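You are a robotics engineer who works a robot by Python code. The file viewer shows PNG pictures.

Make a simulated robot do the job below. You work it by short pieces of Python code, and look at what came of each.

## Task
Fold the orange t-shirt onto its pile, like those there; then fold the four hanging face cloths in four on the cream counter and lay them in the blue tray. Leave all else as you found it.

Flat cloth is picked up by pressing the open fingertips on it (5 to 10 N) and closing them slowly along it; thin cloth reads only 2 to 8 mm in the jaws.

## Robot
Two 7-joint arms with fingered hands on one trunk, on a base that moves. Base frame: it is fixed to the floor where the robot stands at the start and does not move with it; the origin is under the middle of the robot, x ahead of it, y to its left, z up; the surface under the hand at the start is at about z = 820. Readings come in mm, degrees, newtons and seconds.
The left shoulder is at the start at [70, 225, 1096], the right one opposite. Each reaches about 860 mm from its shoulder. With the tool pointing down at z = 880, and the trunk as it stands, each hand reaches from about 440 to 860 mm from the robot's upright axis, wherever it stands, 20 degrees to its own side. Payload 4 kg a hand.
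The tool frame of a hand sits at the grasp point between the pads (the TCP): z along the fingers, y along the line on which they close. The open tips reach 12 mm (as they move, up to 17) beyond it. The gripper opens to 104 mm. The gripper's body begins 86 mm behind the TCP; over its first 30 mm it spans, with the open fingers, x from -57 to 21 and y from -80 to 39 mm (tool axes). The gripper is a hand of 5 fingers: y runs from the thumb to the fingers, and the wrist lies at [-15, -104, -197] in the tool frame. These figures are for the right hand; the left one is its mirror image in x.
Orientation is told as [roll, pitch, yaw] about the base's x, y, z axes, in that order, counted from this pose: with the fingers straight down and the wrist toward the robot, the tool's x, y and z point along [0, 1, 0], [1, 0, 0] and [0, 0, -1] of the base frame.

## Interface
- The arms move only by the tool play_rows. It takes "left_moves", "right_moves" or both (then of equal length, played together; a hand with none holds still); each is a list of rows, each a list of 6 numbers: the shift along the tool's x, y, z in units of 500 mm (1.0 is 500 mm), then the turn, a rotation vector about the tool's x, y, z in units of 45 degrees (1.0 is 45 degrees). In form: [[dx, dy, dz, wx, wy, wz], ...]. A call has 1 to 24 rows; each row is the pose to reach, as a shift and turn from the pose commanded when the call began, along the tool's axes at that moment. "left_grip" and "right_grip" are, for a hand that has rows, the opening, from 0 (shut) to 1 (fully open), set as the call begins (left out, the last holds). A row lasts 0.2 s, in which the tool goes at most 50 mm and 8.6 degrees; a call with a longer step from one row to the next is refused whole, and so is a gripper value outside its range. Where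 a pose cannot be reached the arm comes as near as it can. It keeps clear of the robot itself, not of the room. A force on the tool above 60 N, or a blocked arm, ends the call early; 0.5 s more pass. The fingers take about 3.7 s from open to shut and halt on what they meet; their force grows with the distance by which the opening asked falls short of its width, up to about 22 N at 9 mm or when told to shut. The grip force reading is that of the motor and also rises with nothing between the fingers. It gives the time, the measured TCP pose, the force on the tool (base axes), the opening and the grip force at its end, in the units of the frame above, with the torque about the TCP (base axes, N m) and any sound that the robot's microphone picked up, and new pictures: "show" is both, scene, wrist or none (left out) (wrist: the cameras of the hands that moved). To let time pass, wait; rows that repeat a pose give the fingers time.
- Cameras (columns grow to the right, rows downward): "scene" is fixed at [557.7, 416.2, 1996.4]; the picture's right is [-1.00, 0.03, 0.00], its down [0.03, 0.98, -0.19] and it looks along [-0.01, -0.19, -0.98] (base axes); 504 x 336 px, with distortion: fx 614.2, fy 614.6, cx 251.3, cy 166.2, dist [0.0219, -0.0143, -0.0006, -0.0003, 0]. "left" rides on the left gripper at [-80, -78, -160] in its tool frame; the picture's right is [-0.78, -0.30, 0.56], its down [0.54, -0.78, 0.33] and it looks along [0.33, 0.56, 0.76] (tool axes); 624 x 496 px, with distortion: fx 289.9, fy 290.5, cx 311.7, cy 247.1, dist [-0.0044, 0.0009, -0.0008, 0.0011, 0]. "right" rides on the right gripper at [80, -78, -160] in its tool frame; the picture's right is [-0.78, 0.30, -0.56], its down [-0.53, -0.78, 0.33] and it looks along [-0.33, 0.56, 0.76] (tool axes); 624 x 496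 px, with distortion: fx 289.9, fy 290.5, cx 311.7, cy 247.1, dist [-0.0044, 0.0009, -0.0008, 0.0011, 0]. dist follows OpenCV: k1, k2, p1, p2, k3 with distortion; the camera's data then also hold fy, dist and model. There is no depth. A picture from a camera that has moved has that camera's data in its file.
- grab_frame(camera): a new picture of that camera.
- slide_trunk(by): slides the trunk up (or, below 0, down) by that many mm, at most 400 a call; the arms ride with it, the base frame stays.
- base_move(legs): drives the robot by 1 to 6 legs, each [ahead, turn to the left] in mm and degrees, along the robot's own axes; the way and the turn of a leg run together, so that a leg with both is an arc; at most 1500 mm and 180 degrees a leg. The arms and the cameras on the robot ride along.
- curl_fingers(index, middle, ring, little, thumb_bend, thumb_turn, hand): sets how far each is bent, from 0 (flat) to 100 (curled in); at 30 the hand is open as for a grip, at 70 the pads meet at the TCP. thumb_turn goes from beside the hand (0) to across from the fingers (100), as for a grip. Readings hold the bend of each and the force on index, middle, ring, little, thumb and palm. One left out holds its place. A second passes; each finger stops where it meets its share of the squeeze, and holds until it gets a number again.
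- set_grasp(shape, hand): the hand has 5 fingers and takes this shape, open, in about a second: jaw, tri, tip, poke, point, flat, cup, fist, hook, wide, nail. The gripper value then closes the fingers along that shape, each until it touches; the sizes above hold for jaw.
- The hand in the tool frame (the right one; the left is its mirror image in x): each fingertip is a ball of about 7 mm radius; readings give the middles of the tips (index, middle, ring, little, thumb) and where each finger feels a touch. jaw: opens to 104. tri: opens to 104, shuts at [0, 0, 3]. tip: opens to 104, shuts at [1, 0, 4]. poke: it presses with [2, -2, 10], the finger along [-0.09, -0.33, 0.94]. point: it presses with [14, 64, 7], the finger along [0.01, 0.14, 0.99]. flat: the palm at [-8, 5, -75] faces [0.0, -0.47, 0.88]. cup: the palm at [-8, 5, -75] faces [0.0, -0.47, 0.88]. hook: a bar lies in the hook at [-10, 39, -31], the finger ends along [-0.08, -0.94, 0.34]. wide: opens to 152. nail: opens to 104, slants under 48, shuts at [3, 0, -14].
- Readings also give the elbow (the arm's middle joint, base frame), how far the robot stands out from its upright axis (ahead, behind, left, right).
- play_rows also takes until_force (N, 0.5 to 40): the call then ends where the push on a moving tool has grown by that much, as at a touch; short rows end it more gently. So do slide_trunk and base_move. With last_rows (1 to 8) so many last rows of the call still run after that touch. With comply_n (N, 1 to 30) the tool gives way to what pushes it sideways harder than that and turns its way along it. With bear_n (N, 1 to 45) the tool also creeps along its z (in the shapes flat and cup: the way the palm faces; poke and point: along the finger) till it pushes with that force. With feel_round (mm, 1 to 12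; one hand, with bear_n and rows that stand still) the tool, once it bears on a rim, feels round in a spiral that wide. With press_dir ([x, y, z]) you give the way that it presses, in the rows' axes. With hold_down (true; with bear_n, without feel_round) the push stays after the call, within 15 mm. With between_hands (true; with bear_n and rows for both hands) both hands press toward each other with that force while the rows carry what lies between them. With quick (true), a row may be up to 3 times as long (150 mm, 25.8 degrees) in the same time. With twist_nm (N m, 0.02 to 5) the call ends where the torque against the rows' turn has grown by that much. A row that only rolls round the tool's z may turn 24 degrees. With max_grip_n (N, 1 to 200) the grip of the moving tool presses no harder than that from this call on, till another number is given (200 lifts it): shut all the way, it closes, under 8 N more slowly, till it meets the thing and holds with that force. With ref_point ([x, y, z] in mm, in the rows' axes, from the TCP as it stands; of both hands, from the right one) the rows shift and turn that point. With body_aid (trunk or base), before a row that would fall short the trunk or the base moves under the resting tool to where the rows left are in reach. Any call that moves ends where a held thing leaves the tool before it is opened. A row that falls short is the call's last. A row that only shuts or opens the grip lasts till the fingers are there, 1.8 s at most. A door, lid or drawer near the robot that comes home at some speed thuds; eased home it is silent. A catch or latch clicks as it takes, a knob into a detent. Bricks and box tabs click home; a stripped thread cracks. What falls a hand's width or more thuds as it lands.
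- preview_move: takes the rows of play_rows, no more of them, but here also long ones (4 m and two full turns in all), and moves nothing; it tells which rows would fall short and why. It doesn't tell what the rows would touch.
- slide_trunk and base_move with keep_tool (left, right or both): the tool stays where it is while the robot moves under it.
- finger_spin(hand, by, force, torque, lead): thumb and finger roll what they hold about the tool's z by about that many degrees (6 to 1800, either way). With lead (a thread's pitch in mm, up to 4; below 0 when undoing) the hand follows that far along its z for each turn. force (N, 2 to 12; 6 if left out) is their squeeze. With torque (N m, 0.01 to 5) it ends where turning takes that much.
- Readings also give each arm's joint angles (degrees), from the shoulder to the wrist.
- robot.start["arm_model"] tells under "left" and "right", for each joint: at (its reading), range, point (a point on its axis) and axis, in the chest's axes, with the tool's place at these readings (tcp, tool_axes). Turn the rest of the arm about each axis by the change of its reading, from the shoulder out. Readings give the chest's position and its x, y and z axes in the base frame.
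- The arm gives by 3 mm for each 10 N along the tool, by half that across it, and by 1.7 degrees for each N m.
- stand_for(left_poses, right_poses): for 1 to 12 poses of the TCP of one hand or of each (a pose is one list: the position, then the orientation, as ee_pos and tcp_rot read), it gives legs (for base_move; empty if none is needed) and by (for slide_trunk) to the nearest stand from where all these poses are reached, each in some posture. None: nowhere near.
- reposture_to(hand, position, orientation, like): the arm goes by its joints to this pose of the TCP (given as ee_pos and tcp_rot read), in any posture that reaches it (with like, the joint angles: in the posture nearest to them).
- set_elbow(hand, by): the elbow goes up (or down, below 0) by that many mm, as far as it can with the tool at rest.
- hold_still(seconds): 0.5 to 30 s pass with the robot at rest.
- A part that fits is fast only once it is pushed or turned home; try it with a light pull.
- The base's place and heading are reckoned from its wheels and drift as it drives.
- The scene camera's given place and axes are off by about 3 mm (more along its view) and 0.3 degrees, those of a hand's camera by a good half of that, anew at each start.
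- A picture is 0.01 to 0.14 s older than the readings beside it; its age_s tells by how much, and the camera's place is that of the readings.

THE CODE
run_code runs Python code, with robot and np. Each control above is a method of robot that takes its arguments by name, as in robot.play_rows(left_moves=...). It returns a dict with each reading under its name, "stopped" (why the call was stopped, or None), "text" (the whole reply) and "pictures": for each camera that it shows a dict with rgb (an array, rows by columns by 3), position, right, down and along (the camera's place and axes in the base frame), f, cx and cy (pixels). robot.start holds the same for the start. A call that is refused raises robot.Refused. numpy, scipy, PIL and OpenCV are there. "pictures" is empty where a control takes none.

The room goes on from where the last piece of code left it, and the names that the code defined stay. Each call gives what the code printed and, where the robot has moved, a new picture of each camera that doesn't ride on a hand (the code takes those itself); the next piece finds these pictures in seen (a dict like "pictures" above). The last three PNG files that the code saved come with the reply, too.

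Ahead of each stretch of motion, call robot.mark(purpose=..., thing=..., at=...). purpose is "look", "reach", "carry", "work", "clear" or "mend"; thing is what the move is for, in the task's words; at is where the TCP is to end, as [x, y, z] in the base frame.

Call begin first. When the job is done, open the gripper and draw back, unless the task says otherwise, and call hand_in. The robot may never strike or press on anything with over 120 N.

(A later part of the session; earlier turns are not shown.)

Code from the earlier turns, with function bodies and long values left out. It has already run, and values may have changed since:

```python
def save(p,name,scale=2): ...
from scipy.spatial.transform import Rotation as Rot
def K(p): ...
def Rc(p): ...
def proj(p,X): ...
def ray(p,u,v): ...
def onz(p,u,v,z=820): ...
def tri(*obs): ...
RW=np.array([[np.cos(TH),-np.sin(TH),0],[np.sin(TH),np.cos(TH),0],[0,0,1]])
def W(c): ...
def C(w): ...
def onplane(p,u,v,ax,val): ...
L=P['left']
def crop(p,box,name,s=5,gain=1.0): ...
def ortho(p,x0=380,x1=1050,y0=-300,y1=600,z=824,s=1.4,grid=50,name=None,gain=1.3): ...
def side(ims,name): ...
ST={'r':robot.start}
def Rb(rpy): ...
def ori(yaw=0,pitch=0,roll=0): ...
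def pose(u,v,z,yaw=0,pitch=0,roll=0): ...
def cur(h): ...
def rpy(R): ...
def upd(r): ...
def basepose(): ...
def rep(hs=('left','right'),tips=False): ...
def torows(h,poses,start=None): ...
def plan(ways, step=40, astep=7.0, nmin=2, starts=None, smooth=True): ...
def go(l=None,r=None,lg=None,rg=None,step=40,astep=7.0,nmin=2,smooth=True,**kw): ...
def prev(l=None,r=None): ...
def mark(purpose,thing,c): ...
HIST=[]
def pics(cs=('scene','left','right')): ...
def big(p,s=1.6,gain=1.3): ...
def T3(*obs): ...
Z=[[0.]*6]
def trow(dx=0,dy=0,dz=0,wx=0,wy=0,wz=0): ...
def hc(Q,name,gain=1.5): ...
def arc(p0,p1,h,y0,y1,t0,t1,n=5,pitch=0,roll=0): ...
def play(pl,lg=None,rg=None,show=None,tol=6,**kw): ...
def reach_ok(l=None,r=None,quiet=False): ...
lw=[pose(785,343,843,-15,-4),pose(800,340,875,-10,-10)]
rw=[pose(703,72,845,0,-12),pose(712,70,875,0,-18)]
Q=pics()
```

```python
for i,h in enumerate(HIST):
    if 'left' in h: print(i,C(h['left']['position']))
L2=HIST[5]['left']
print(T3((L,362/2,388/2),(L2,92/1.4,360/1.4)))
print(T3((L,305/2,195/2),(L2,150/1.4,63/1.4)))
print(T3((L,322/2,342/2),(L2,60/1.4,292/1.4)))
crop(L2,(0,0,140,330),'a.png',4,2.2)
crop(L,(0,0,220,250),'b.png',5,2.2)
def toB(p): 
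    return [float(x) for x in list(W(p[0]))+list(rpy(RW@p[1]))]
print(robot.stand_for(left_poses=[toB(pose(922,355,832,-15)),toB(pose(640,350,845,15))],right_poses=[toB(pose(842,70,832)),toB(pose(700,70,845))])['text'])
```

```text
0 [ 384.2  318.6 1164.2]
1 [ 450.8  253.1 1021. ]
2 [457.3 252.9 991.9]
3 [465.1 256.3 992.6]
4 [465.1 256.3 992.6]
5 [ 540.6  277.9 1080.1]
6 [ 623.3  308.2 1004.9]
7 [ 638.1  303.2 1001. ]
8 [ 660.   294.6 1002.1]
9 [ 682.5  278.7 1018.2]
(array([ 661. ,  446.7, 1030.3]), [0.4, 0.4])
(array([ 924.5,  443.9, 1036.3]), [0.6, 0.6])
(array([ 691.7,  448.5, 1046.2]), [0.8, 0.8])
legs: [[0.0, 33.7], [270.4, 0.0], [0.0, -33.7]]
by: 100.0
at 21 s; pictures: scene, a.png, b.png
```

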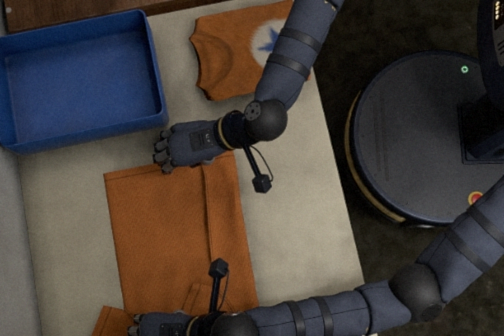

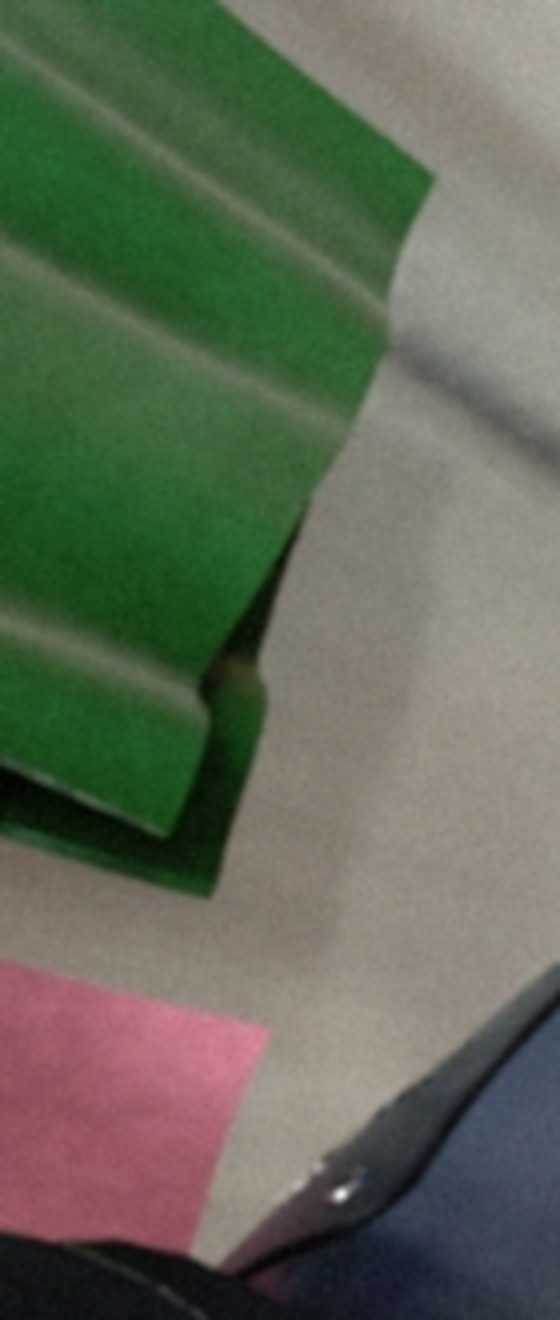

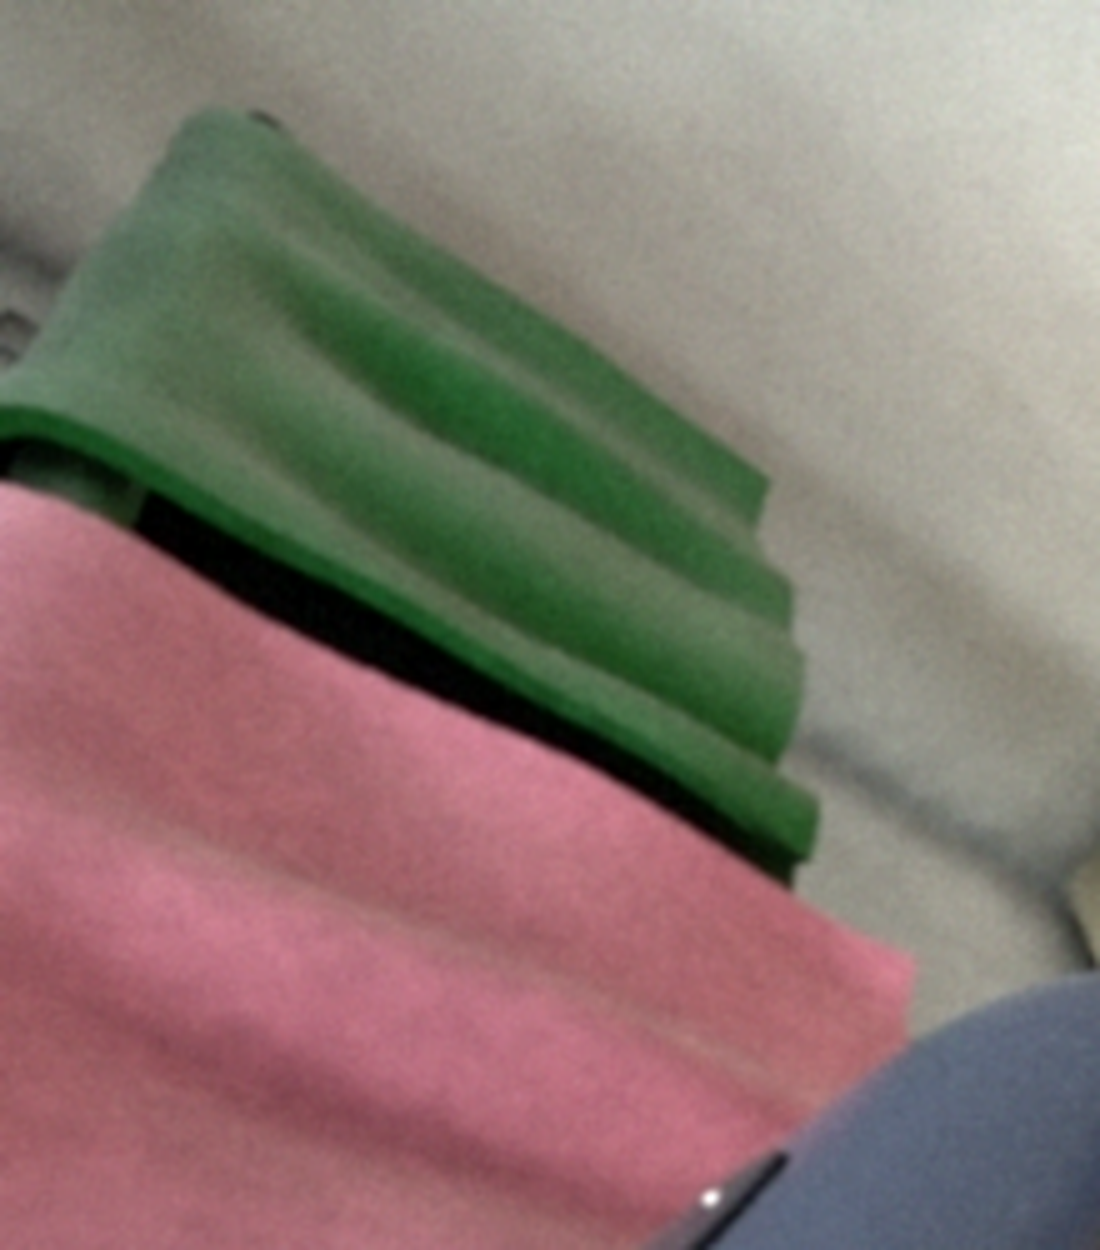

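```python
AM=robot.start['arm_model']
def fk(h,q):
    m=AM[h];R=np.eye(3);t=np.zeros(3);pts=[];axs=[]
    for i in range(7):
        a=np.array(m['axis'][i]);a=a/np.linalg.norm(a);p=np.array(m['point'][i])
        pts.append(R@p+t);axs.append(R@a)
        Ri=Rot.from_rotvec(a*np.radians(q[i]-m['at'][i])).as_matrix()
        t=R@(p-Ri@p)+t;R=R@Ri
    return R@np.array(m['tcp'])+t,R@np.array(m['tool_axes']).T,np.array(pts),np.array(axs)
def chest(b=None,cz=None):
    if b is None:b=basepose()
    if cz is None:cz=ST['r']['chest position'][2]
    return np.array([b[0],b[1],cz]),Rot.from_euler('z',b[2],degrees=True).as_matrix()
def ik(h,q,tp,b=None,cz=None,it=30):
    o,Rz=chest(b,cz);pt=Rz.T@(tp[0]-o);Rt=Rz.T@tp[1];q=np.array(q,float);rg=np.array(AM[h]['range'])
    for _ in range(it):
        p,R,pts,axs=fk(h,q);e=np.r_[(pt-p)/300,Rot.from_matrix(Rt@R.T).as_rotvec()]
        if np.linalg.norm(e)<2e-3:break
        J=np.vstack([np.cross(axs,p-pts).T/300,axs.T])
        for k in range(2):
            dq=np.degrees(J.T@np.linalg.solve(J@J.T+1e-3*np.eye(6),e));dq*=min(1,10/np.abs(dq).max())
            lim=((q+dq)<rg[:,0]+2)|((q+dq)>rg[:,1]-2)
            if not lim.any() or k: break
            J[:,lim]=0
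        q=np.clip(q+dq,rg[:,0]+2,rg[:,1]-2)
    p,R,pts,axs=fk(h,q)
    return q,np.linalg.norm(pt-p),pts@Rz.T+o
def sim(h,poses,q=None,start=None,b=None,cz=None,verbose=True):
    q=np.array(ST['r'][h+'_joint angles'] if q is None else q,float);st=start or cur(h)
    for ps in poses:
        for x in plan({h:[ps]},starts={h:st})[h]: q,e,pts=ik(h,q,x,b,cz)
        st=ps
        if verbose: print(' ',h[0],ps[0],'err',round(e),'q',np.round(q).astype(int).tolist(),'elb',np.round(pts[3]),'wr',np.round(pts[5]))
    return q
# check against what the arm did
sim('left',[pose(614,361,920,2),pose(722,360,845,-18)],q=[-10,64,13,125,38,-85,56],start=pose(508,360,833,22));
sim('right',[pose(567,68,858,0,3)],q=robot.start['right_joint angles'],start=pose(507,-42,1042,-10.3));
for b,cz in [((135,10,-5),1095),((135,10,-5),1040),((135,40,-5),1095),((140,-20,-3),1060)]:
    print(b,cz)
    sim('left',[cur('left'),pose(912,342,832,-15),pose(790,345,930,0),pose(665,345,845,20)],b=b,cz=cz)
    sim('right',[cur('right'),pose(842,70,832),pose(700,70,845)],b=b,cz=cz)
```

```text
l [614. 361. 920.] err 0 q [31, 66, -11, 103, 56, -83, 27] elb [250. 488. 990.] wr [ 509.  372. 1117.]
  l [722. 360. 845.] err 0 q [48, 50, -22, 67, 60, -71, -13] elb [327. 419. 963.] wr [ 627.  406. 1042.]
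  r [567.  68. 858.] err 0 q [88, -7, -94, 76, -125, 77, -103] elb [ 360. -236. 1081.] wr [ 472.   53. 1060.]
(135, 10, -5) 1095
  l [799.3 340.4 874.7] err 0 q [37, 50, -18, 93, 49, -68, 10] elb [391. 463. 934.] wr [ 666.  378. 1051.]
  l [912. 342. 832.] err 0 q [65, 30, -29, 40, 51, -65, -18] elb [507. 362. 991.] wr [ 815.  383. 1029.]
  l [790. 345. 930.] err 0 q [52, 48, -24, 90, 47, -88, 20] elb [433. 451. 970.] wr [ 686.  360. 1127.]
  l [665. 345. 845.] err 0 q [21, 60, -16, 120, 37, -90, 55] elb [328. 503. 944.] wr [ 562.  323. 1042.]
  r [711.6  69.9 875.9] err 0 q [89, 3, -100, 95, -147, 82, -84] elb [ 514. -248. 1087.] wr [ 551.   55. 1031.]
  r [842.  70. 832.] err 0 q [84, -14, -94, 36, -121, 60, -125] elb [ 506. -150. 1061.] wr [ 737.   55. 1029.]
  r [700.  70. 845.] err 0 q [88, 2, -97, 86, -129, 77, -95] elb [ 515. -243. 1081.] wr [ 595.   54. 1042.]
(135, 10, -5) 1040
  l [799.3 340.4 874.7] err 0 q [44, 50, -18, 94, 51, -75, 11] elb [409. 463. 899.] wr [ 666.  378. 1051.]
  l [912. 342. 832.] err 0 q [70, 31, -30, 42, 50, -70, -16] elb [513. 366. 958.] wr [ 815.  383. 1029.]
  l [790. 345. 930.] err 0 q [60, 47, -25, 88, 48, -94, 19] elb [452. 446. 941.] wr [ 686.  360. 1127.]
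  l [665. 345. 845.] err 0 q [30, 60, -15, 121, 42, -98, 54] elb [349. 502. 904.] wr [ 562.  323. 1042.]
  r [711.6  69.9 875.9] err 0 q [94, 4, -96, 96, -142, 84, -87] elb [ 513. -252. 1063.] wr [ 551.   55. 1031.]
  r [842.  70. 832.] err 0 q [89, -13, -90, 39, -119, 65, -127] elb [ 509. -156. 1034.] wr [ 737.   55. 1029.]
  r [700.  70. 845.] err 1 q [92, 3, -92, 86, -124, 81, -98] elb [ 514. -245. 1053.] wr [ 595.   54. 1042.]
(135, 40, -5) 1095
  l [799.3 340.4 874.7] err 0 q [38, 47, -20, 95, 45, -70, 14] elb [401. 482. 928.] wr [ 666.  378. 1051.]
  l [912. 342. 832.] err 0 q [64, 29, -30, 44, 49, -65, -13] elb [508. 385. 983.] wr [ 815.  383. 1029.]
  l [790. 345. 930.] err 0 q [53, 45, -25, 92, 45, -90, 23] elb [444. 468. 965.] wr [ 686.  360. 1127.]
  l [665. 345. 845.] err 0 q [25, 55, -20, 122, 33, -95, 57] elb [346. 515. 928.] wr [ 562.  323. 1042.]
  r [711.6  69.9 875.9] err 0 q [90, 8, -101, 99, -148, 81, -84] elb [ 511. -248. 1089.] wr [ 551.   55. 1031.]
  r [842.  70. 832.] err 0 q [85, -7, -95, 44, -121, 60, -123] elb [ 512. -156. 1065.] wr [ 737.   55. 1029.]
  r [700.  70. 845.] err 0 q [89, 7, -98, 90, -129, 76, -95] elb [ 511. -241. 1085.] wr [ 595.   54. 1042.]
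(140, -20, -3) 1060
  l [799.3 340.4 874.7] err 0 q [43, 50, -18, 90, 53, -71, 6] elb [395. 441. 914.] wr [ 666.  378. 1051.]
  l [912. 342. 832.] err 0 q [71, 29, -30, 36, 52, -67, -22] elb [511. 340. 982.] wr [ 815.  383. 1029.]
  l [790. 345. 930.] err 0 q [58, 48, -24, 86, 49, -90, 16] elb [437. 428. 955.] wr [ 686.  360. 1127.]
  l [665. 345. 845.] err 0 q [26, 62, -15, 118, 42, -91, 51] elb [324. 485. 925.] wr [ 562.  323. 1042.]
  r [711.6  69.9 875.9] err 0 q [92, 1, -97, 94, -143, 85, -84] elb [ 528. -252. 1071.] wr [ 551.   55. 1031.]
  r [842.  70. 832.] err 0 q [87, -14, -91, 37, -121, 64, -124] elb [ 517. -164. 1043.] wr [ 737.   55. 1029.]
  r [700.  70. 845.] err 1 q [90, 0, -93, 85, -126, 82, -95] elb [ 529. -248. 1060.] wr [ 595.   54. 1042.]
at 21 s; pictures: none, as the robot has not moved
```

```python
b=(136,-15,-3)
ql=sim('left',[cur('left'),pose(912,342,832,-15),pose(790,345,930,0),pose(665,345,845,20),pose(650,330,900,30),pose(690,70,870,90),pose(690,70,832,90),pose(697,270,1000,90),pose(705,470,845,90,-10),pose(705,510,845,90,-15),pose(705,450,880,80,-15),pose(700,275,900,-90),pose(700,275,835,-90),pose(650,150,1100,-60),pose(640,-137,1085,0),pose(440,-137,880,0,-20)],b=b)
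qr=sim('right',[cur('right'),pose(842,70,832),pose(700,70,845)],b=b)
print('right hand carry')
sim('right',[pose(700,275,900,-90),pose(700,275,835,-90),pose(650,150,1100,-60),pose(640,-137,1085,0),pose(440,-137,880,0,-20)],q=qr,start=pose(700,70,845),b=b);
print('right hand, yaw 90 -> 180')
sim('right',[pose(700,275,900,90),pose(700,275,835,90),pose(650,150,1100,120),pose(640,-137,1085,180),pose(440,-137,880,180,0)],q=qr,start=pose(700,70,845),b=b);
```

```text
l [799.3 340.4 874.7] err 0 q [39, 49, -19, 89, 51, -67, 6] elb [385. 442. 935.] wr [ 666.  378. 1051.]
  l [912. 342. 832.] err 0 q [69, 28, -30, 32, 52, -63, -24] elb [ 509.  335. 1007.] wr [ 815.  383. 1029.]
  l [790. 345. 930.] err 0 q [54, 47, -25, 86, 48, -86, 16] elb [425. 432. 974.] wr [ 686.  360. 1127.]
  l [665. 345. 845.] err 0 q [22, 60, -16, 117, 38, -87, 52] elb [314. 484. 946.] wr [ 562.  323. 1042.]
  l [650. 330. 900.] err 0 q [33, 57, -18, 122, 37, -105, 61] elb [348. 472. 949.] wr [ 552.  291. 1097.]
  l [690.  70. 870.] err 0 q [97, 12, -105, 80, 85, -112, 157] elb [ 544.  241. 1128.] wr [ 675.  -34. 1067.]
  l [690.  70. 832.] err 0 q [93, 12, -107, 79, 83, -109, 158] elb [ 546.  237. 1108.] wr [ 675.  -34. 1029.]
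  l [ 697.  270. 1000.] err 0 q [119, 39, -114, 91, 87, -112, 135] elb [ 465.  387. 1218.] wr [ 682.  166. 1197.]
  l [705. 470. 845.] err 0 q [107, 54, -129, 86, 63, -93, 127] elb [ 431.  453. 1144.] wr [ 690.  333. 1021.]
  l [705. 510. 845.] err 0 q [107, 55, -132, 84, 58, -91, 125] elb [ 427.  457. 1141.] wr [ 690.  358. 1009.]
  l [705. 450. 880.] err 0 q [113, 55, -131, 96, 56, -95, 124] elb [ 421.  458. 1160.] wr [ 664.  303. 1044.]
  l [700. 275. 900.] err 0 q [110, 56, -121, 77, 142, -70, -82] elb [ 420.  461. 1153.] wr [ 715.  380. 1097.]
  l [700. 275. 835.] err 1 q [102, 55, -122, 76, 142, -64, -87] elb [ 429.  457. 1128.] wr [ 714.  379. 1032.]
  l [ 650.  150. 1100.] err 0 q [142, 51, -124, 100, 133, -59, -20] elb [ 373.  445. 1262.] wr [ 610.  248. 1297.]
  l [ 640. -137. 1085.] err 0 q [156, -13, -134, 86, 132, -51, 73] elb [ 355.  111. 1380.] wr [ 536. -122. 1282.]
  l [ 440. -137.  880.] err 8 q [103, -20, -106, 125, 58, -113, 146] elb [ 507.   60. 1161.] wr [ 284. -115. 1034.]
  r [711.6  69.9 875.9] err 0 q [89, 1, -100, 93, -147, 83, -83] elb [ 524. -250. 1086.] wr [ 551.   55. 1031.]
  r [842.  70. 832.] err 0 q [84, -15, -93, 34, -122, 61, -124] elb [ 511. -155. 1061.] wr [ 737.   55. 1029.]
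  r [700.  70. 845.] err 1 q [87, 1, -96, 84, -129, 79, -94] elb [ 524. -246. 1078.] wr [ 595.   54. 1042.]
right hand carry
  r [700. 275. 900.] err 166 q [88, -17, -82, 58, -107, 110, -15] elb [ 509. -142. 1089.] wr [ 621.  146. 1120.]
  r [700. 275. 835.] err 198 q [84, -17, -86, 51, -107, 110, -8] elb [ 507. -142. 1062.] wr [ 657.  130. 1064.]
  r [ 650.  150. 1100.] err 55 q [121, -17, -91, 60, -89, 113, -53] elb [ 465. -140. 1253.] wr [ 556.  154. 1294.]
  r [ 640. -137. 1085.] err 0 q [116, 37, -86, 110, -99, 89, -109] elb [ 432. -438. 1218.] wr [ 535. -152. 1282.]
  r [ 440. -137.  880.] err 88 q [137, -21, -130, 140, -116, 75, -13] elb [ 417. -123. 1308.] wr [ 338.  -47. 1017.]
right hand, yaw 90 -> 180
  r [700. 275. 900.] err 64 q [107, -14, -117, 66, -82, 26, -168] elb [ 503. -164. 1180.] wr [ 634.  101. 1085.]
  r [700. 275. 835.] err 60 q [104, -18, -126, 64, -82, 18, -168] elb [ 502. -143. 1160.] wr [ 633.  105. 1027.]
  r [ 650.  150. 1100.] err 187 q [145, 23, -125, 102, -87, 16, -168] elb [ 373. -369. 1343.] wr [ 565. -130. 1290.]
  r [ 640. -137. 1085.] err 117 q [135, -1, -145, 58, -162, -112, -139] elb [ 439. -237. 1317.] wr [ 717. -101. 1295.]
  r [ 440. -137.  880.] err 86 q [156, -18, -145, 125, -162, -54, -159] elb [ 342. -141. 1373.] wr [ 461.  -51. 1100.]
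at 21 s; pictures: none, as the robot has not moved
```

```python
mark('reach','orange t-shirt',[912,342,850])
r=upd(robot.base_move(legs=[[134,7.4]],keep_tool='left'))
rep();print(r['text'][:200])
Q=pics();side([big(Q['left'],1.4),big(Q['right'],1.4)],'a.png')
side([ortho(Q['left'],600,1020,200,550,z=823,s=1.7,grid=20),ortho(Q['right'],600,1020,0,400,z=823,s=1.7,grid=20)],'b.png')
```

```text
t 24.9 stopped: None base [129.7 -13.4  -2.9] chest z 1095.1
  left [797.9 341.7 874.7] rpy [  0.3 -10.3  -9.7] F [ 0.4 -0.3  1.1] w 31.3 ff [0.0, 0.0, 0.0, 0.1, 0.0, 0.1] elb [381.3 443.  938. ] q [40, 49, -20, 89, 51, -66, 6]
  right [828.7 147.4 874.9] rpy [ -0.1 -18.    7.7] F [-0.6  1.1  0.5] w 31.3 ff [0.0, 0.0, 0.0, 0.0, 0.0, 0.1] elb [ 507.5 -149.1 1072. ] q [86, -16, -98, 48, -141, 56, -106]
clock: 24.9
left_ee_pos: [723.9, 478.9, 874.7]
left_tcp_rot: [0.3, -10.3, 0.6]
left_ft_force: [0.4, -0.2, 1.1]
left_wrist_torque: [-0.21, 0.27, 0.11]
left_gripper_width: 31.3
left_finger_force: 0.0
le
at 25 s; pictures: scene, a.png, b.png
```

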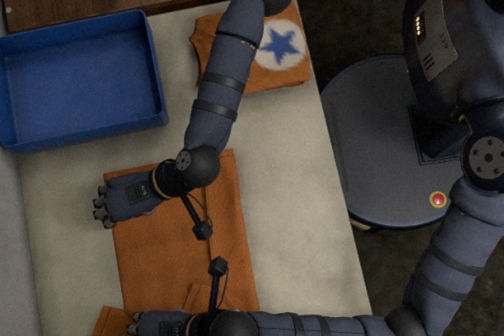

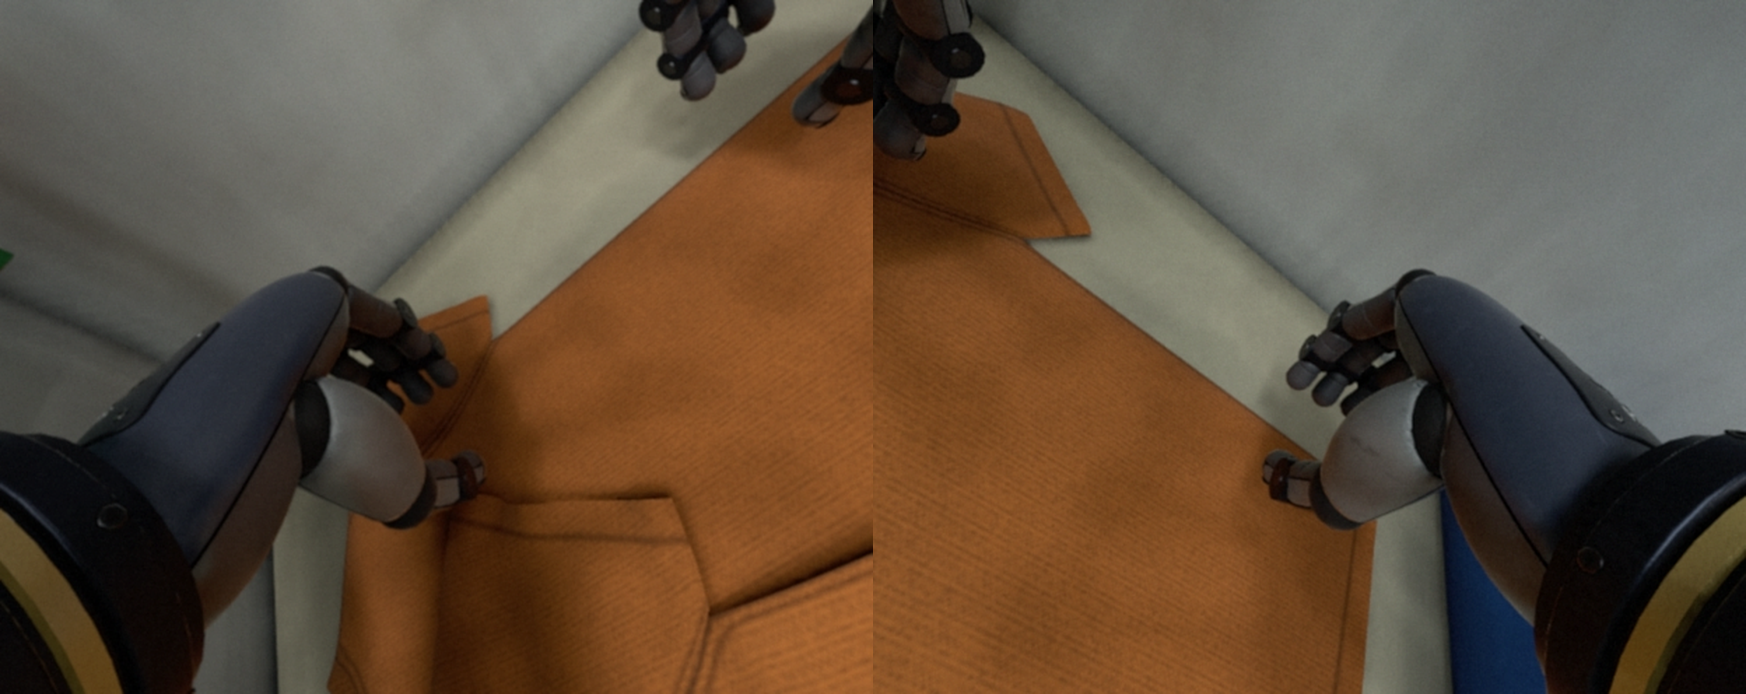

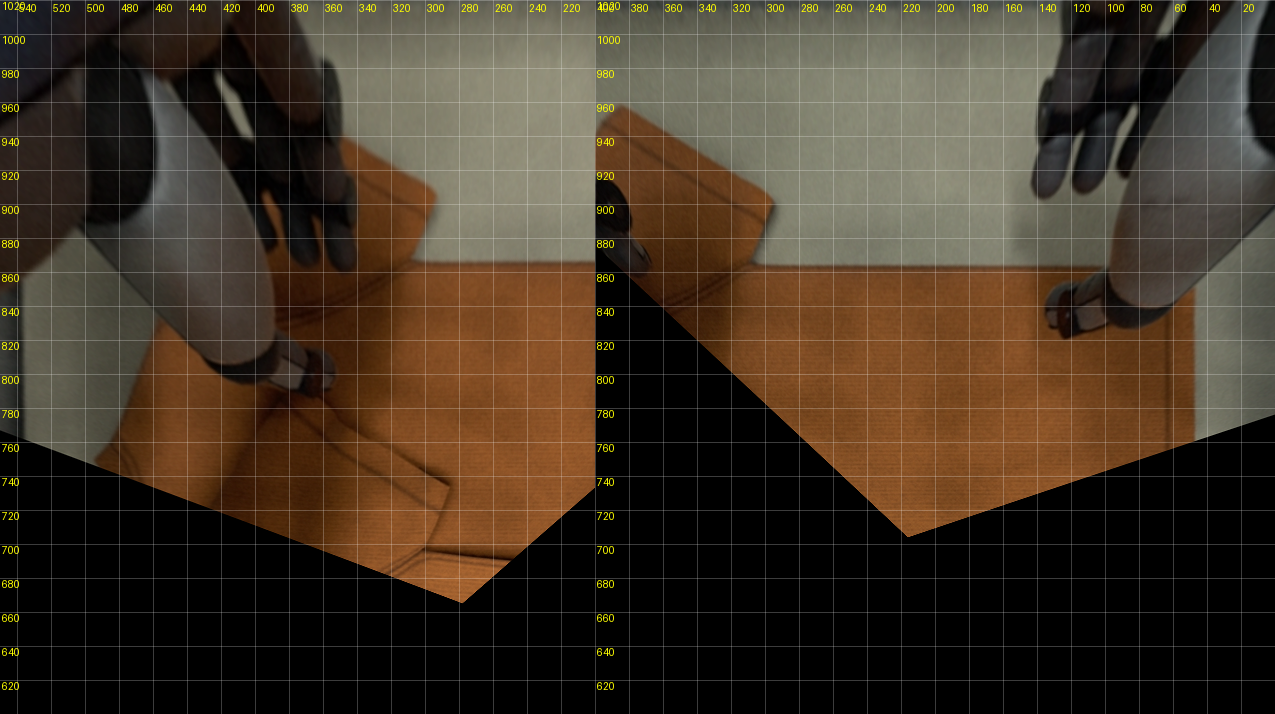

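```python
lp=pose(910,345,836,-20,-1);rp=pose(842,72,836,2,-1)
lw=[pose(900,344,858,-18,-3),lp];rw=[pose(840,82,856,3,-4),rp]
def pinch(hs,shift,n=7,bear=7,dz=2.5):
    pre=[trow(dz=dz*0.6),trow(dz=dz),trow(dz=dz),trow(dz=dz)]
    upd(robot.play_rows(**{h+'_moves':pre for h in hs},bear_n=bear))
    f={h:C(ST['r'][h+'_ft_force'])[2] for h in hs};print('pressed',f,{h:cur(h)[0] for h in hs})
    if min(f.values())<4.5:
        upd(robot.play_rows(**{h+'_moves':Z*4 for h in hs},bear_n=bear))
        print('pressed',{h:C(ST['r'][h+'_ft_force'])[2] for h in hs},{h:cur(h)[0] for h in hs})
    sh=shift if isinstance(shift,dict) else {h:shift for h in hs}
    a={}
    for h in hs:
        a[h+'_moves']=[trow(dy=sh[h]*min(1,(i+1)/n)) for i in range(n+3)];a[h+'_grip']=0.0
    return upd(robot.play_rows(**a,bear_n=bear))
if reach_ok(lw,rw):
    mark('reach','orange t-shirt',lp)
    go(lw,rw,step=30)
    if ST['ok']:
        mark('work','orange t-shirt',lp)
        pinch(('left','right'),-15)
rep(tips=True);Q=pics();hc(Q,'a.png')
side([ortho(Q['left'],600,1020,200,550,z=823,s=1.7,grid=20),ortho(Q['scene'],580,1000,0,400,z=824,s=1.7,grid=20)],'b.png')
```

```text
pressed {'left': np.float64(6.4), 'right': np.float64(8.0)} {'left': array([909.5, 343.9, 833.1]), 'right': array([840.9,  71.3, 832.5])}
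t 29.9 stopped: None base [129.7 -13.4  -3. ] chest z 1095.1
  left [896.2 347.9 833.2] rpy [  0.3  -1.4 -20.1] F [1.1 0.8 6.6] w 0.0 ff [0.0, 0.1, 0.0, 0.1, 0.0, 0.0] elb [495.2 348.1 998. ] q [67, 30, -28, 35, 56, -64, -30]
    tips [[898.8, 340.3, 828.3], [902.8, 357.1, 829.7], [905.2, 372.8, 833.1], [911.9, 387.5, 845.4], [889.2, 351.0, 828.9]]
  right [826.9  70.1 833. ] rpy [ 0.  -1.4  2.1] F [2.5 0.3 7.7] w 0.0 ff [0.1, 0.1, 0.0, 0.1, 0.1, 0.0] elb [ 513.5 -177.7 1061. ] q [84, -11, -94, 43, -124, 61, -120]
    tips [[830.4, 77.0, 829.1], [829.0, 63.8, 827.9], [828.2, 43.1, 832.0], [830.0, 28.1, 845.7], [817.7, 70.3, 828.7]]
at 30 s; pictures: scene, a.png, b.png
```

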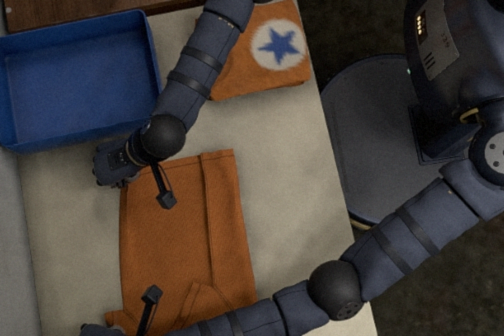

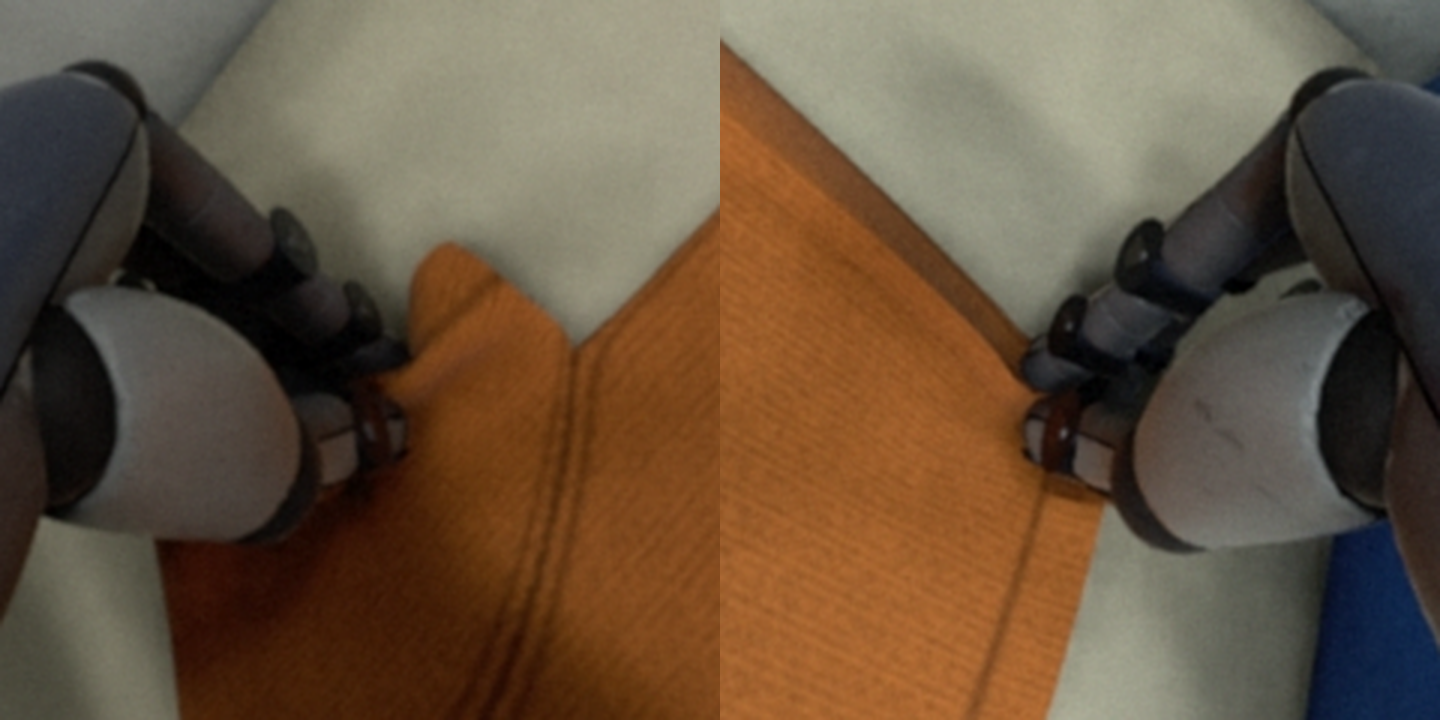

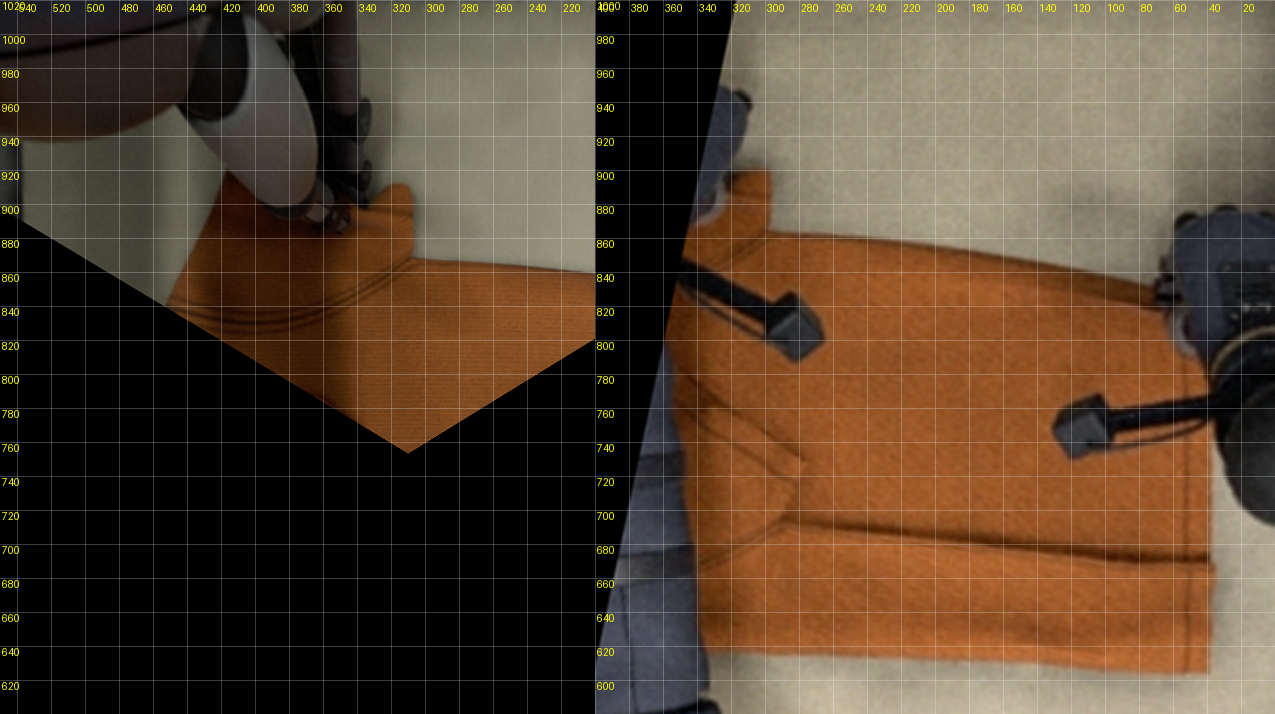

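```python
l0=cur('left')[0];r0=cur('right')[0]
l1=[697,348,847];r1=[703,72,845]
lw=arc(l0,l1,82,-20,18,0,1,n=10);rw=arc(r0,r1,50,2,0,0,1,n=10)
sim('left',lw[4::5]);
if reach_ok(lw,rw):
    mark('work','orange t-shirt',l1)
    go(lw,rw,step=22)
rep();Q=pics();side([big(Q['left'],1.4),big(Q['right'],1.4)],'a.png')
def o3(Q,name,u0=560,u1=900,z=826):
    side([ortho(Q['left'],u0,u1,150,550,z=z,s=1.5,grid=20),ortho(Q['scene'],u0,u1,0,420,z=z,s=1.5,grid=20),ortho(Q['right'],u0,u1,0,330,z=z,s=1.5,grid=20)],name)
o3(Q,'b.png')
```

```text
l [796.6 347.9 922.1] err 0 q [55, 46, -26, 83, 48, -84, 14] elb [425. 428. 973.] wr [ 692.  365. 1119.]
  l [697. 348. 847.] err 0 q [30, 56, -20, 109, 38, -86, 46] elb [337. 470. 939.] wr [ 593.  330. 1045.]
t 33.5 stopped: None base [129.7 -13.4  -3. ] chest z 1094.3
  left [696.9 349.7 842. ] rpy [ 0.   0.5 17.9] F [-0.1 -1.3 -0.8] w 0.0 ff [0.1, 0.0, 0.0, 0.0, 0.0, 0.0] elb [335.2 468.6 937. ] q [29, 56, -20, 109, 38, -86, 45]
  right [702.6  74.  840.8] rpy [ 0.1  0.5 -0.3] F [1.6 0.6 1.2] w 0.0 ff [0.0, 0.1, 0.1, 0.0, 0.0, 0.0] elb [ 521.7 -239.1 1078. ] q [88, 0, -97, 81, -128, 78, -94]
at 34 s; pictures: scene, a.png, b.png
```

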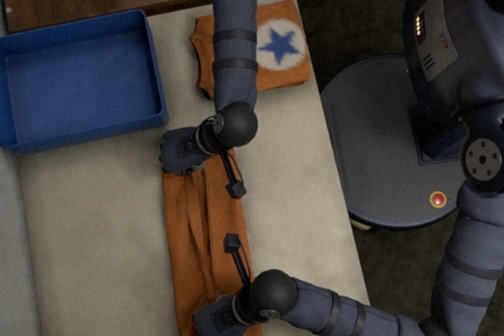

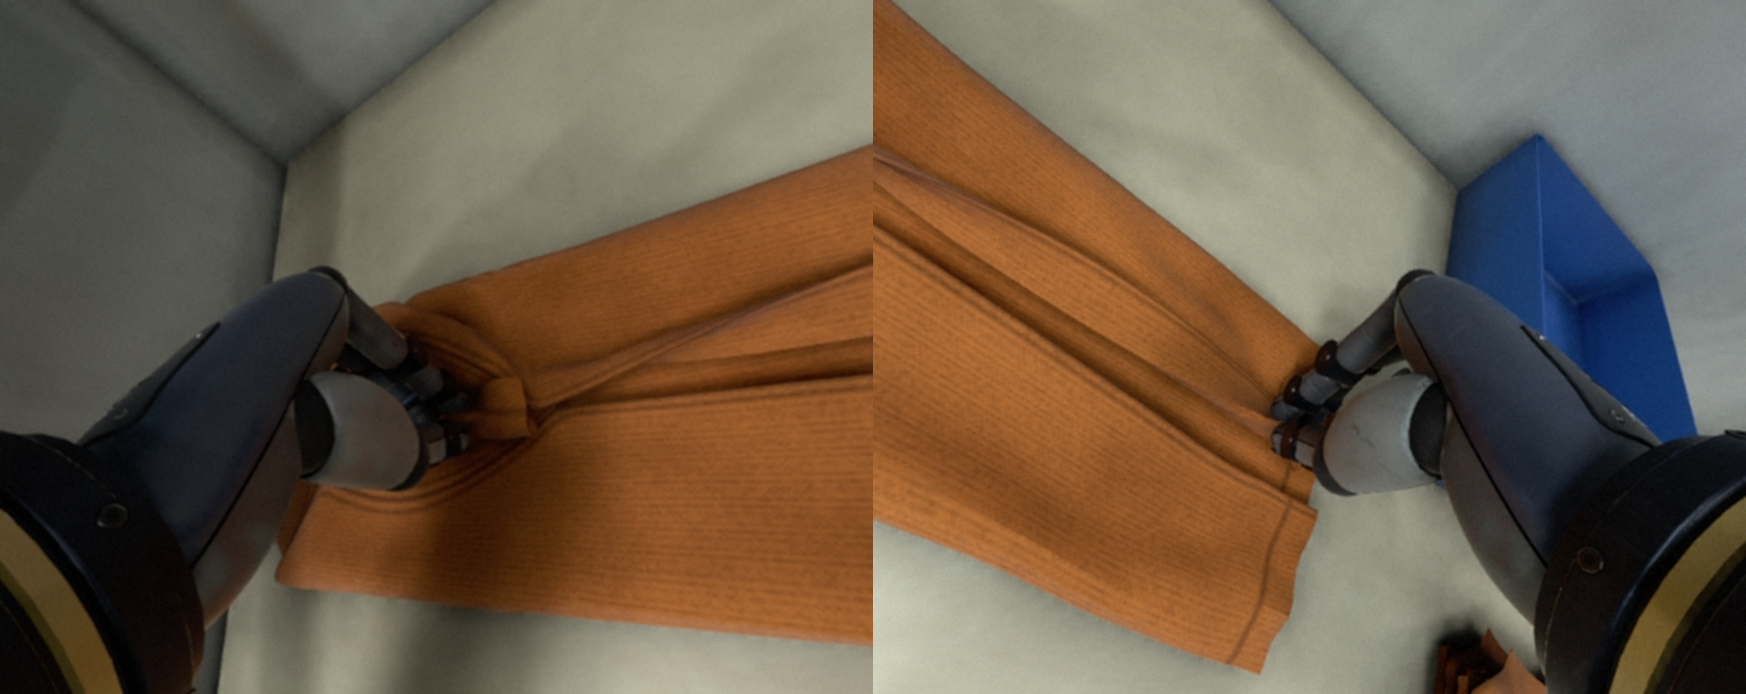

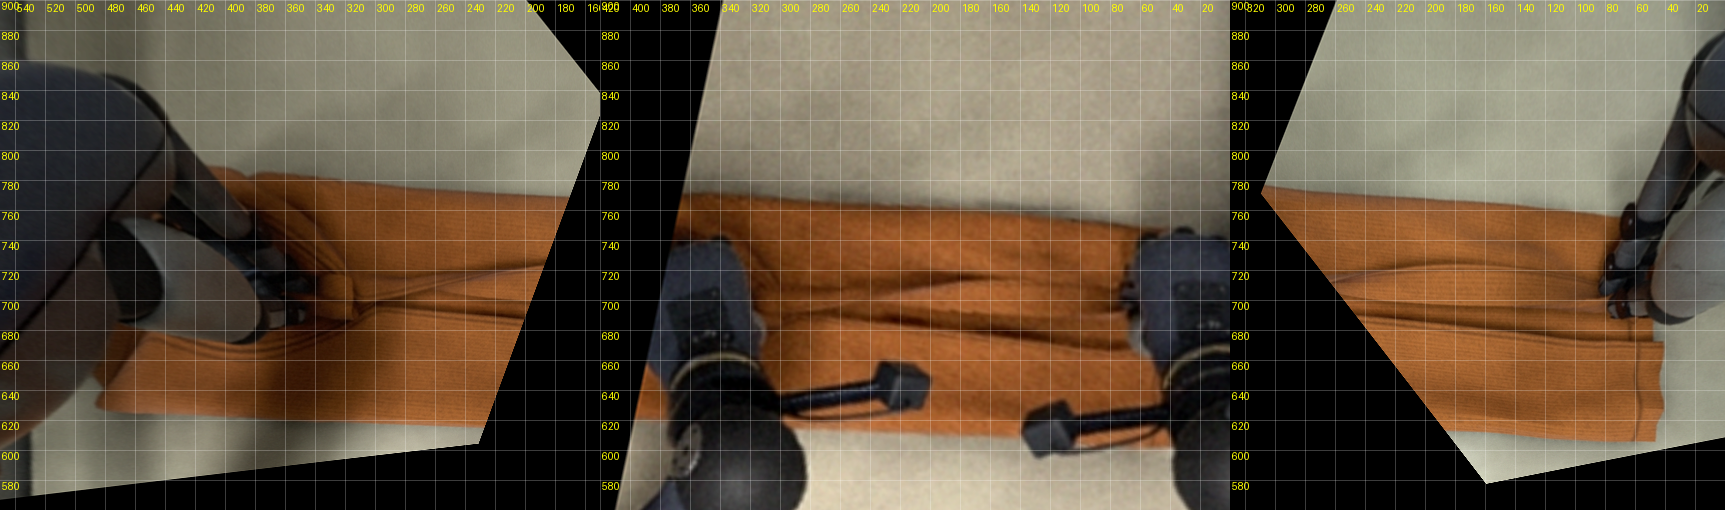

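```python
lw=[pose(735,350,878,10),pose(714,350,846,18)];rw=[pose(750,74,862),pose(727,74,843)]
mark('work','orange t-shirt',lw[-1])
go(lw,rw,step=14)
rep();Q=pics();side([big(Q['left'],1.4),big(Q['right'],1.4)],'a.png');o3(Q,'b.png')
```

```text
t 35.7 stopped: None base [129.7 -13.4  -3. ] chest z 1095.6
  left [713.8 350.3 846.1] rpy [ 0.  -0.2 18.2] F [ 0.8 -0.1 -1.6] w 0.0 ff [0.1, 0.0, 0.0, 0.0, 0.0, 0.1] elb [348.1 461.2 936. ] q [32, 54, -21, 106, 37, -86, 44]
  right [727.6  73.4 842.9] rpy [-0.2 -0.2  0.2] F [ 1.  -0.6 -0.6] w 0.0 ff [0.1, 0.1, 0.1, 0.0, 0.0, 0.0] elb [ 521.7 -233.  1077. ] q [87, -1, -96, 76, -128, 75, -98]
at 36 s; pictures: scene, a.png, b.png
```

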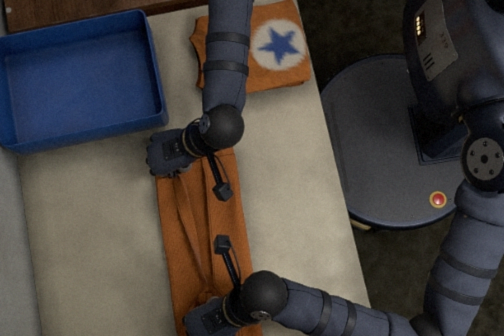

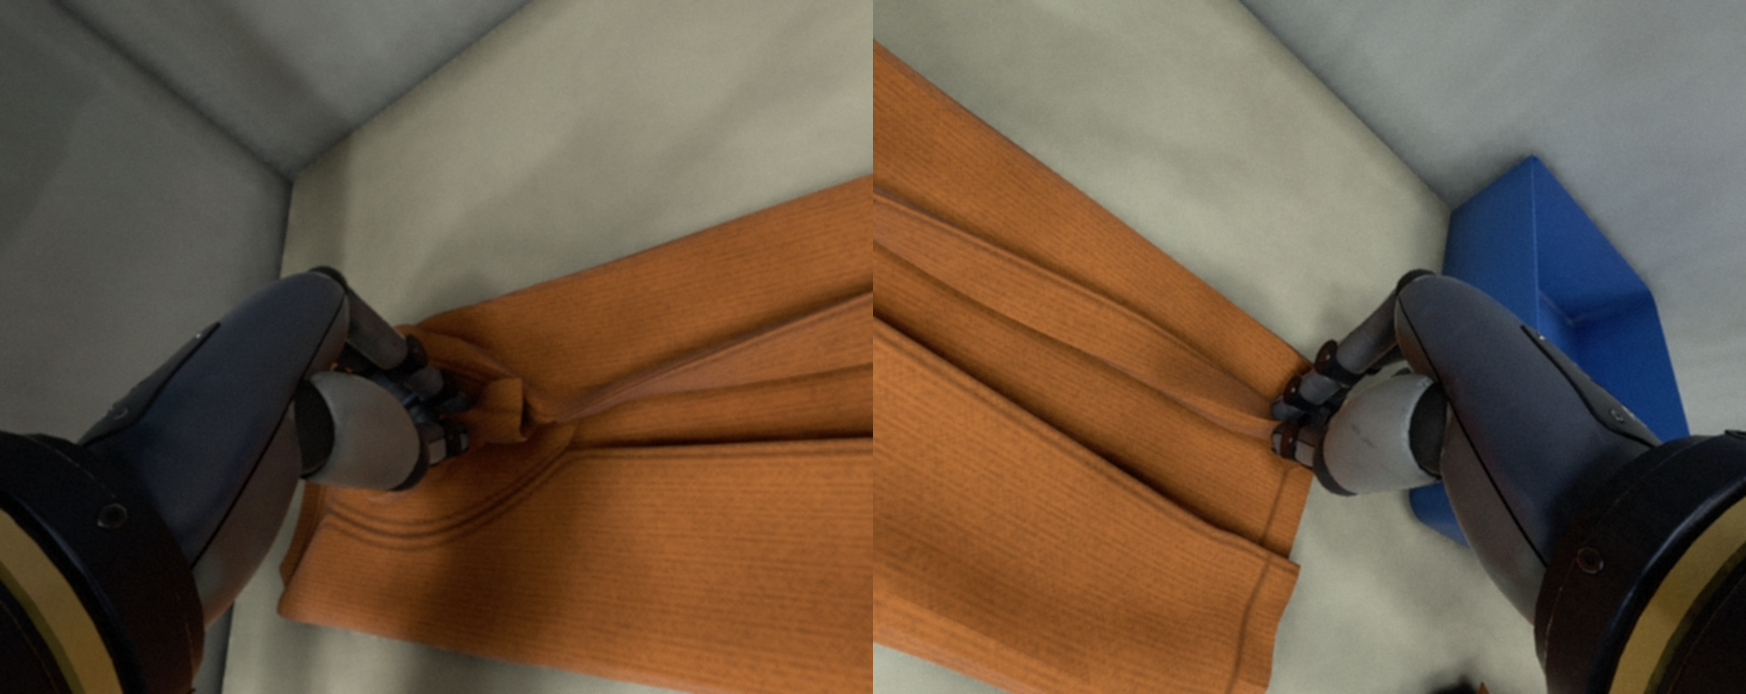

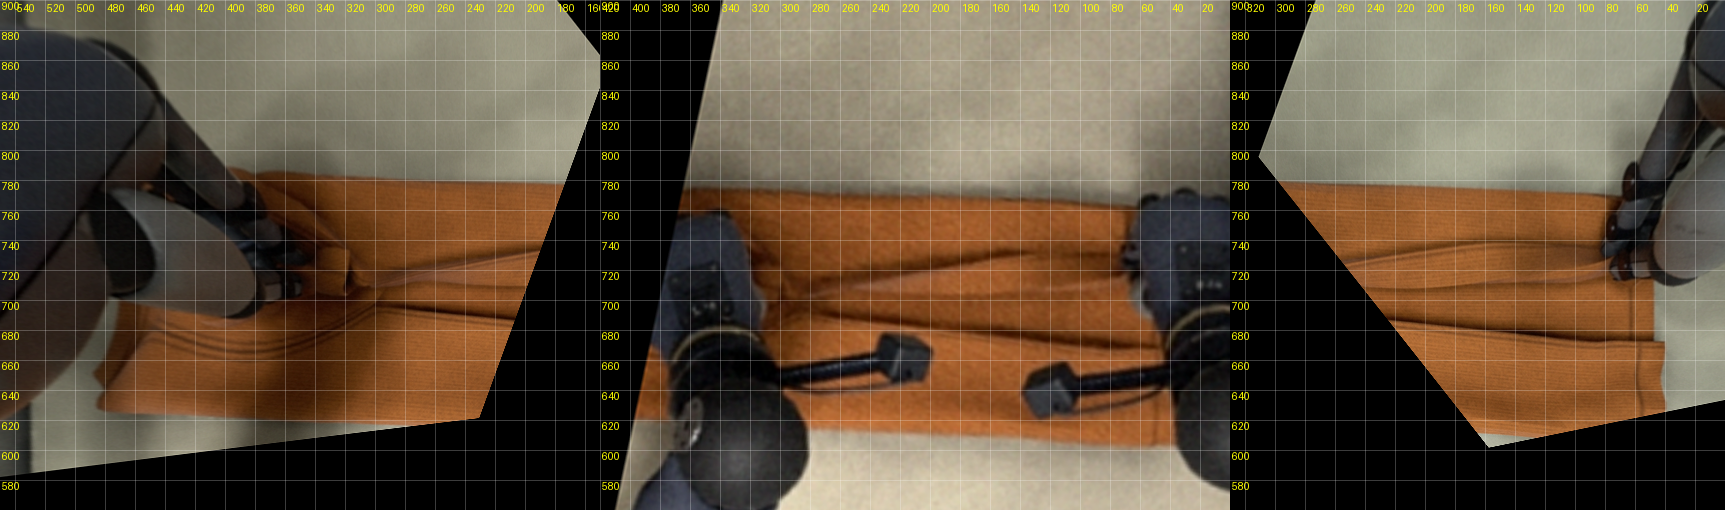

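```python
mark('clear','orange t-shirt',[630,330,880])
go(pose(699,346,845,18),pose(712,74,842),lg=0.3,rg=0.3,nmin=6)
go([pose(640,338,846,18),pose(622,328,880,18)],[pose(665,74,843),pose(645,72,875)],step=16)
rep();Q=pics();side([big(Q['left'],1.4),big(Q['right'],1.4)],'a.png');o3(Q,'b.png')
```

```text
STOP stopped in row 8 (left hand): the arm was blocked (forearm on something outside); the commanded pose is now the measured one
t 39.5 stopped: stopped in row 8 (left hand): the arm was blocked (forearm on something outside); the commanded pose is now the measured one base [129.3 -13.4  -2.8] chest z 1094.1
  left [619.7 329.  874.8] rpy [ 0.   0.2 17.9] F [ 1.  -0.1 -1.6] w 32.6 ff [0.0, 0.0, 0.1, 0.0, 0.0, 0.0] elb [293.7 497.5 962. ] q [20, 64, -12, 126, 44, -91, 54]
  right [643.1  71.7 871.2] rpy [-0.1 -0.4  0.3] F [ 1.5 -0.6  0.4] w 32.0 ff [0.1, 0.0, 0.0, 0.0, 0.0, 0.0] elb [ 522.6 -250.5 1093. ] q [90, 2, -95, 95, -128, 86, -87]
at 40 s; hardest press of base, trunk or arm so far: 46 N; pictures: scene, a.png, b.png
```

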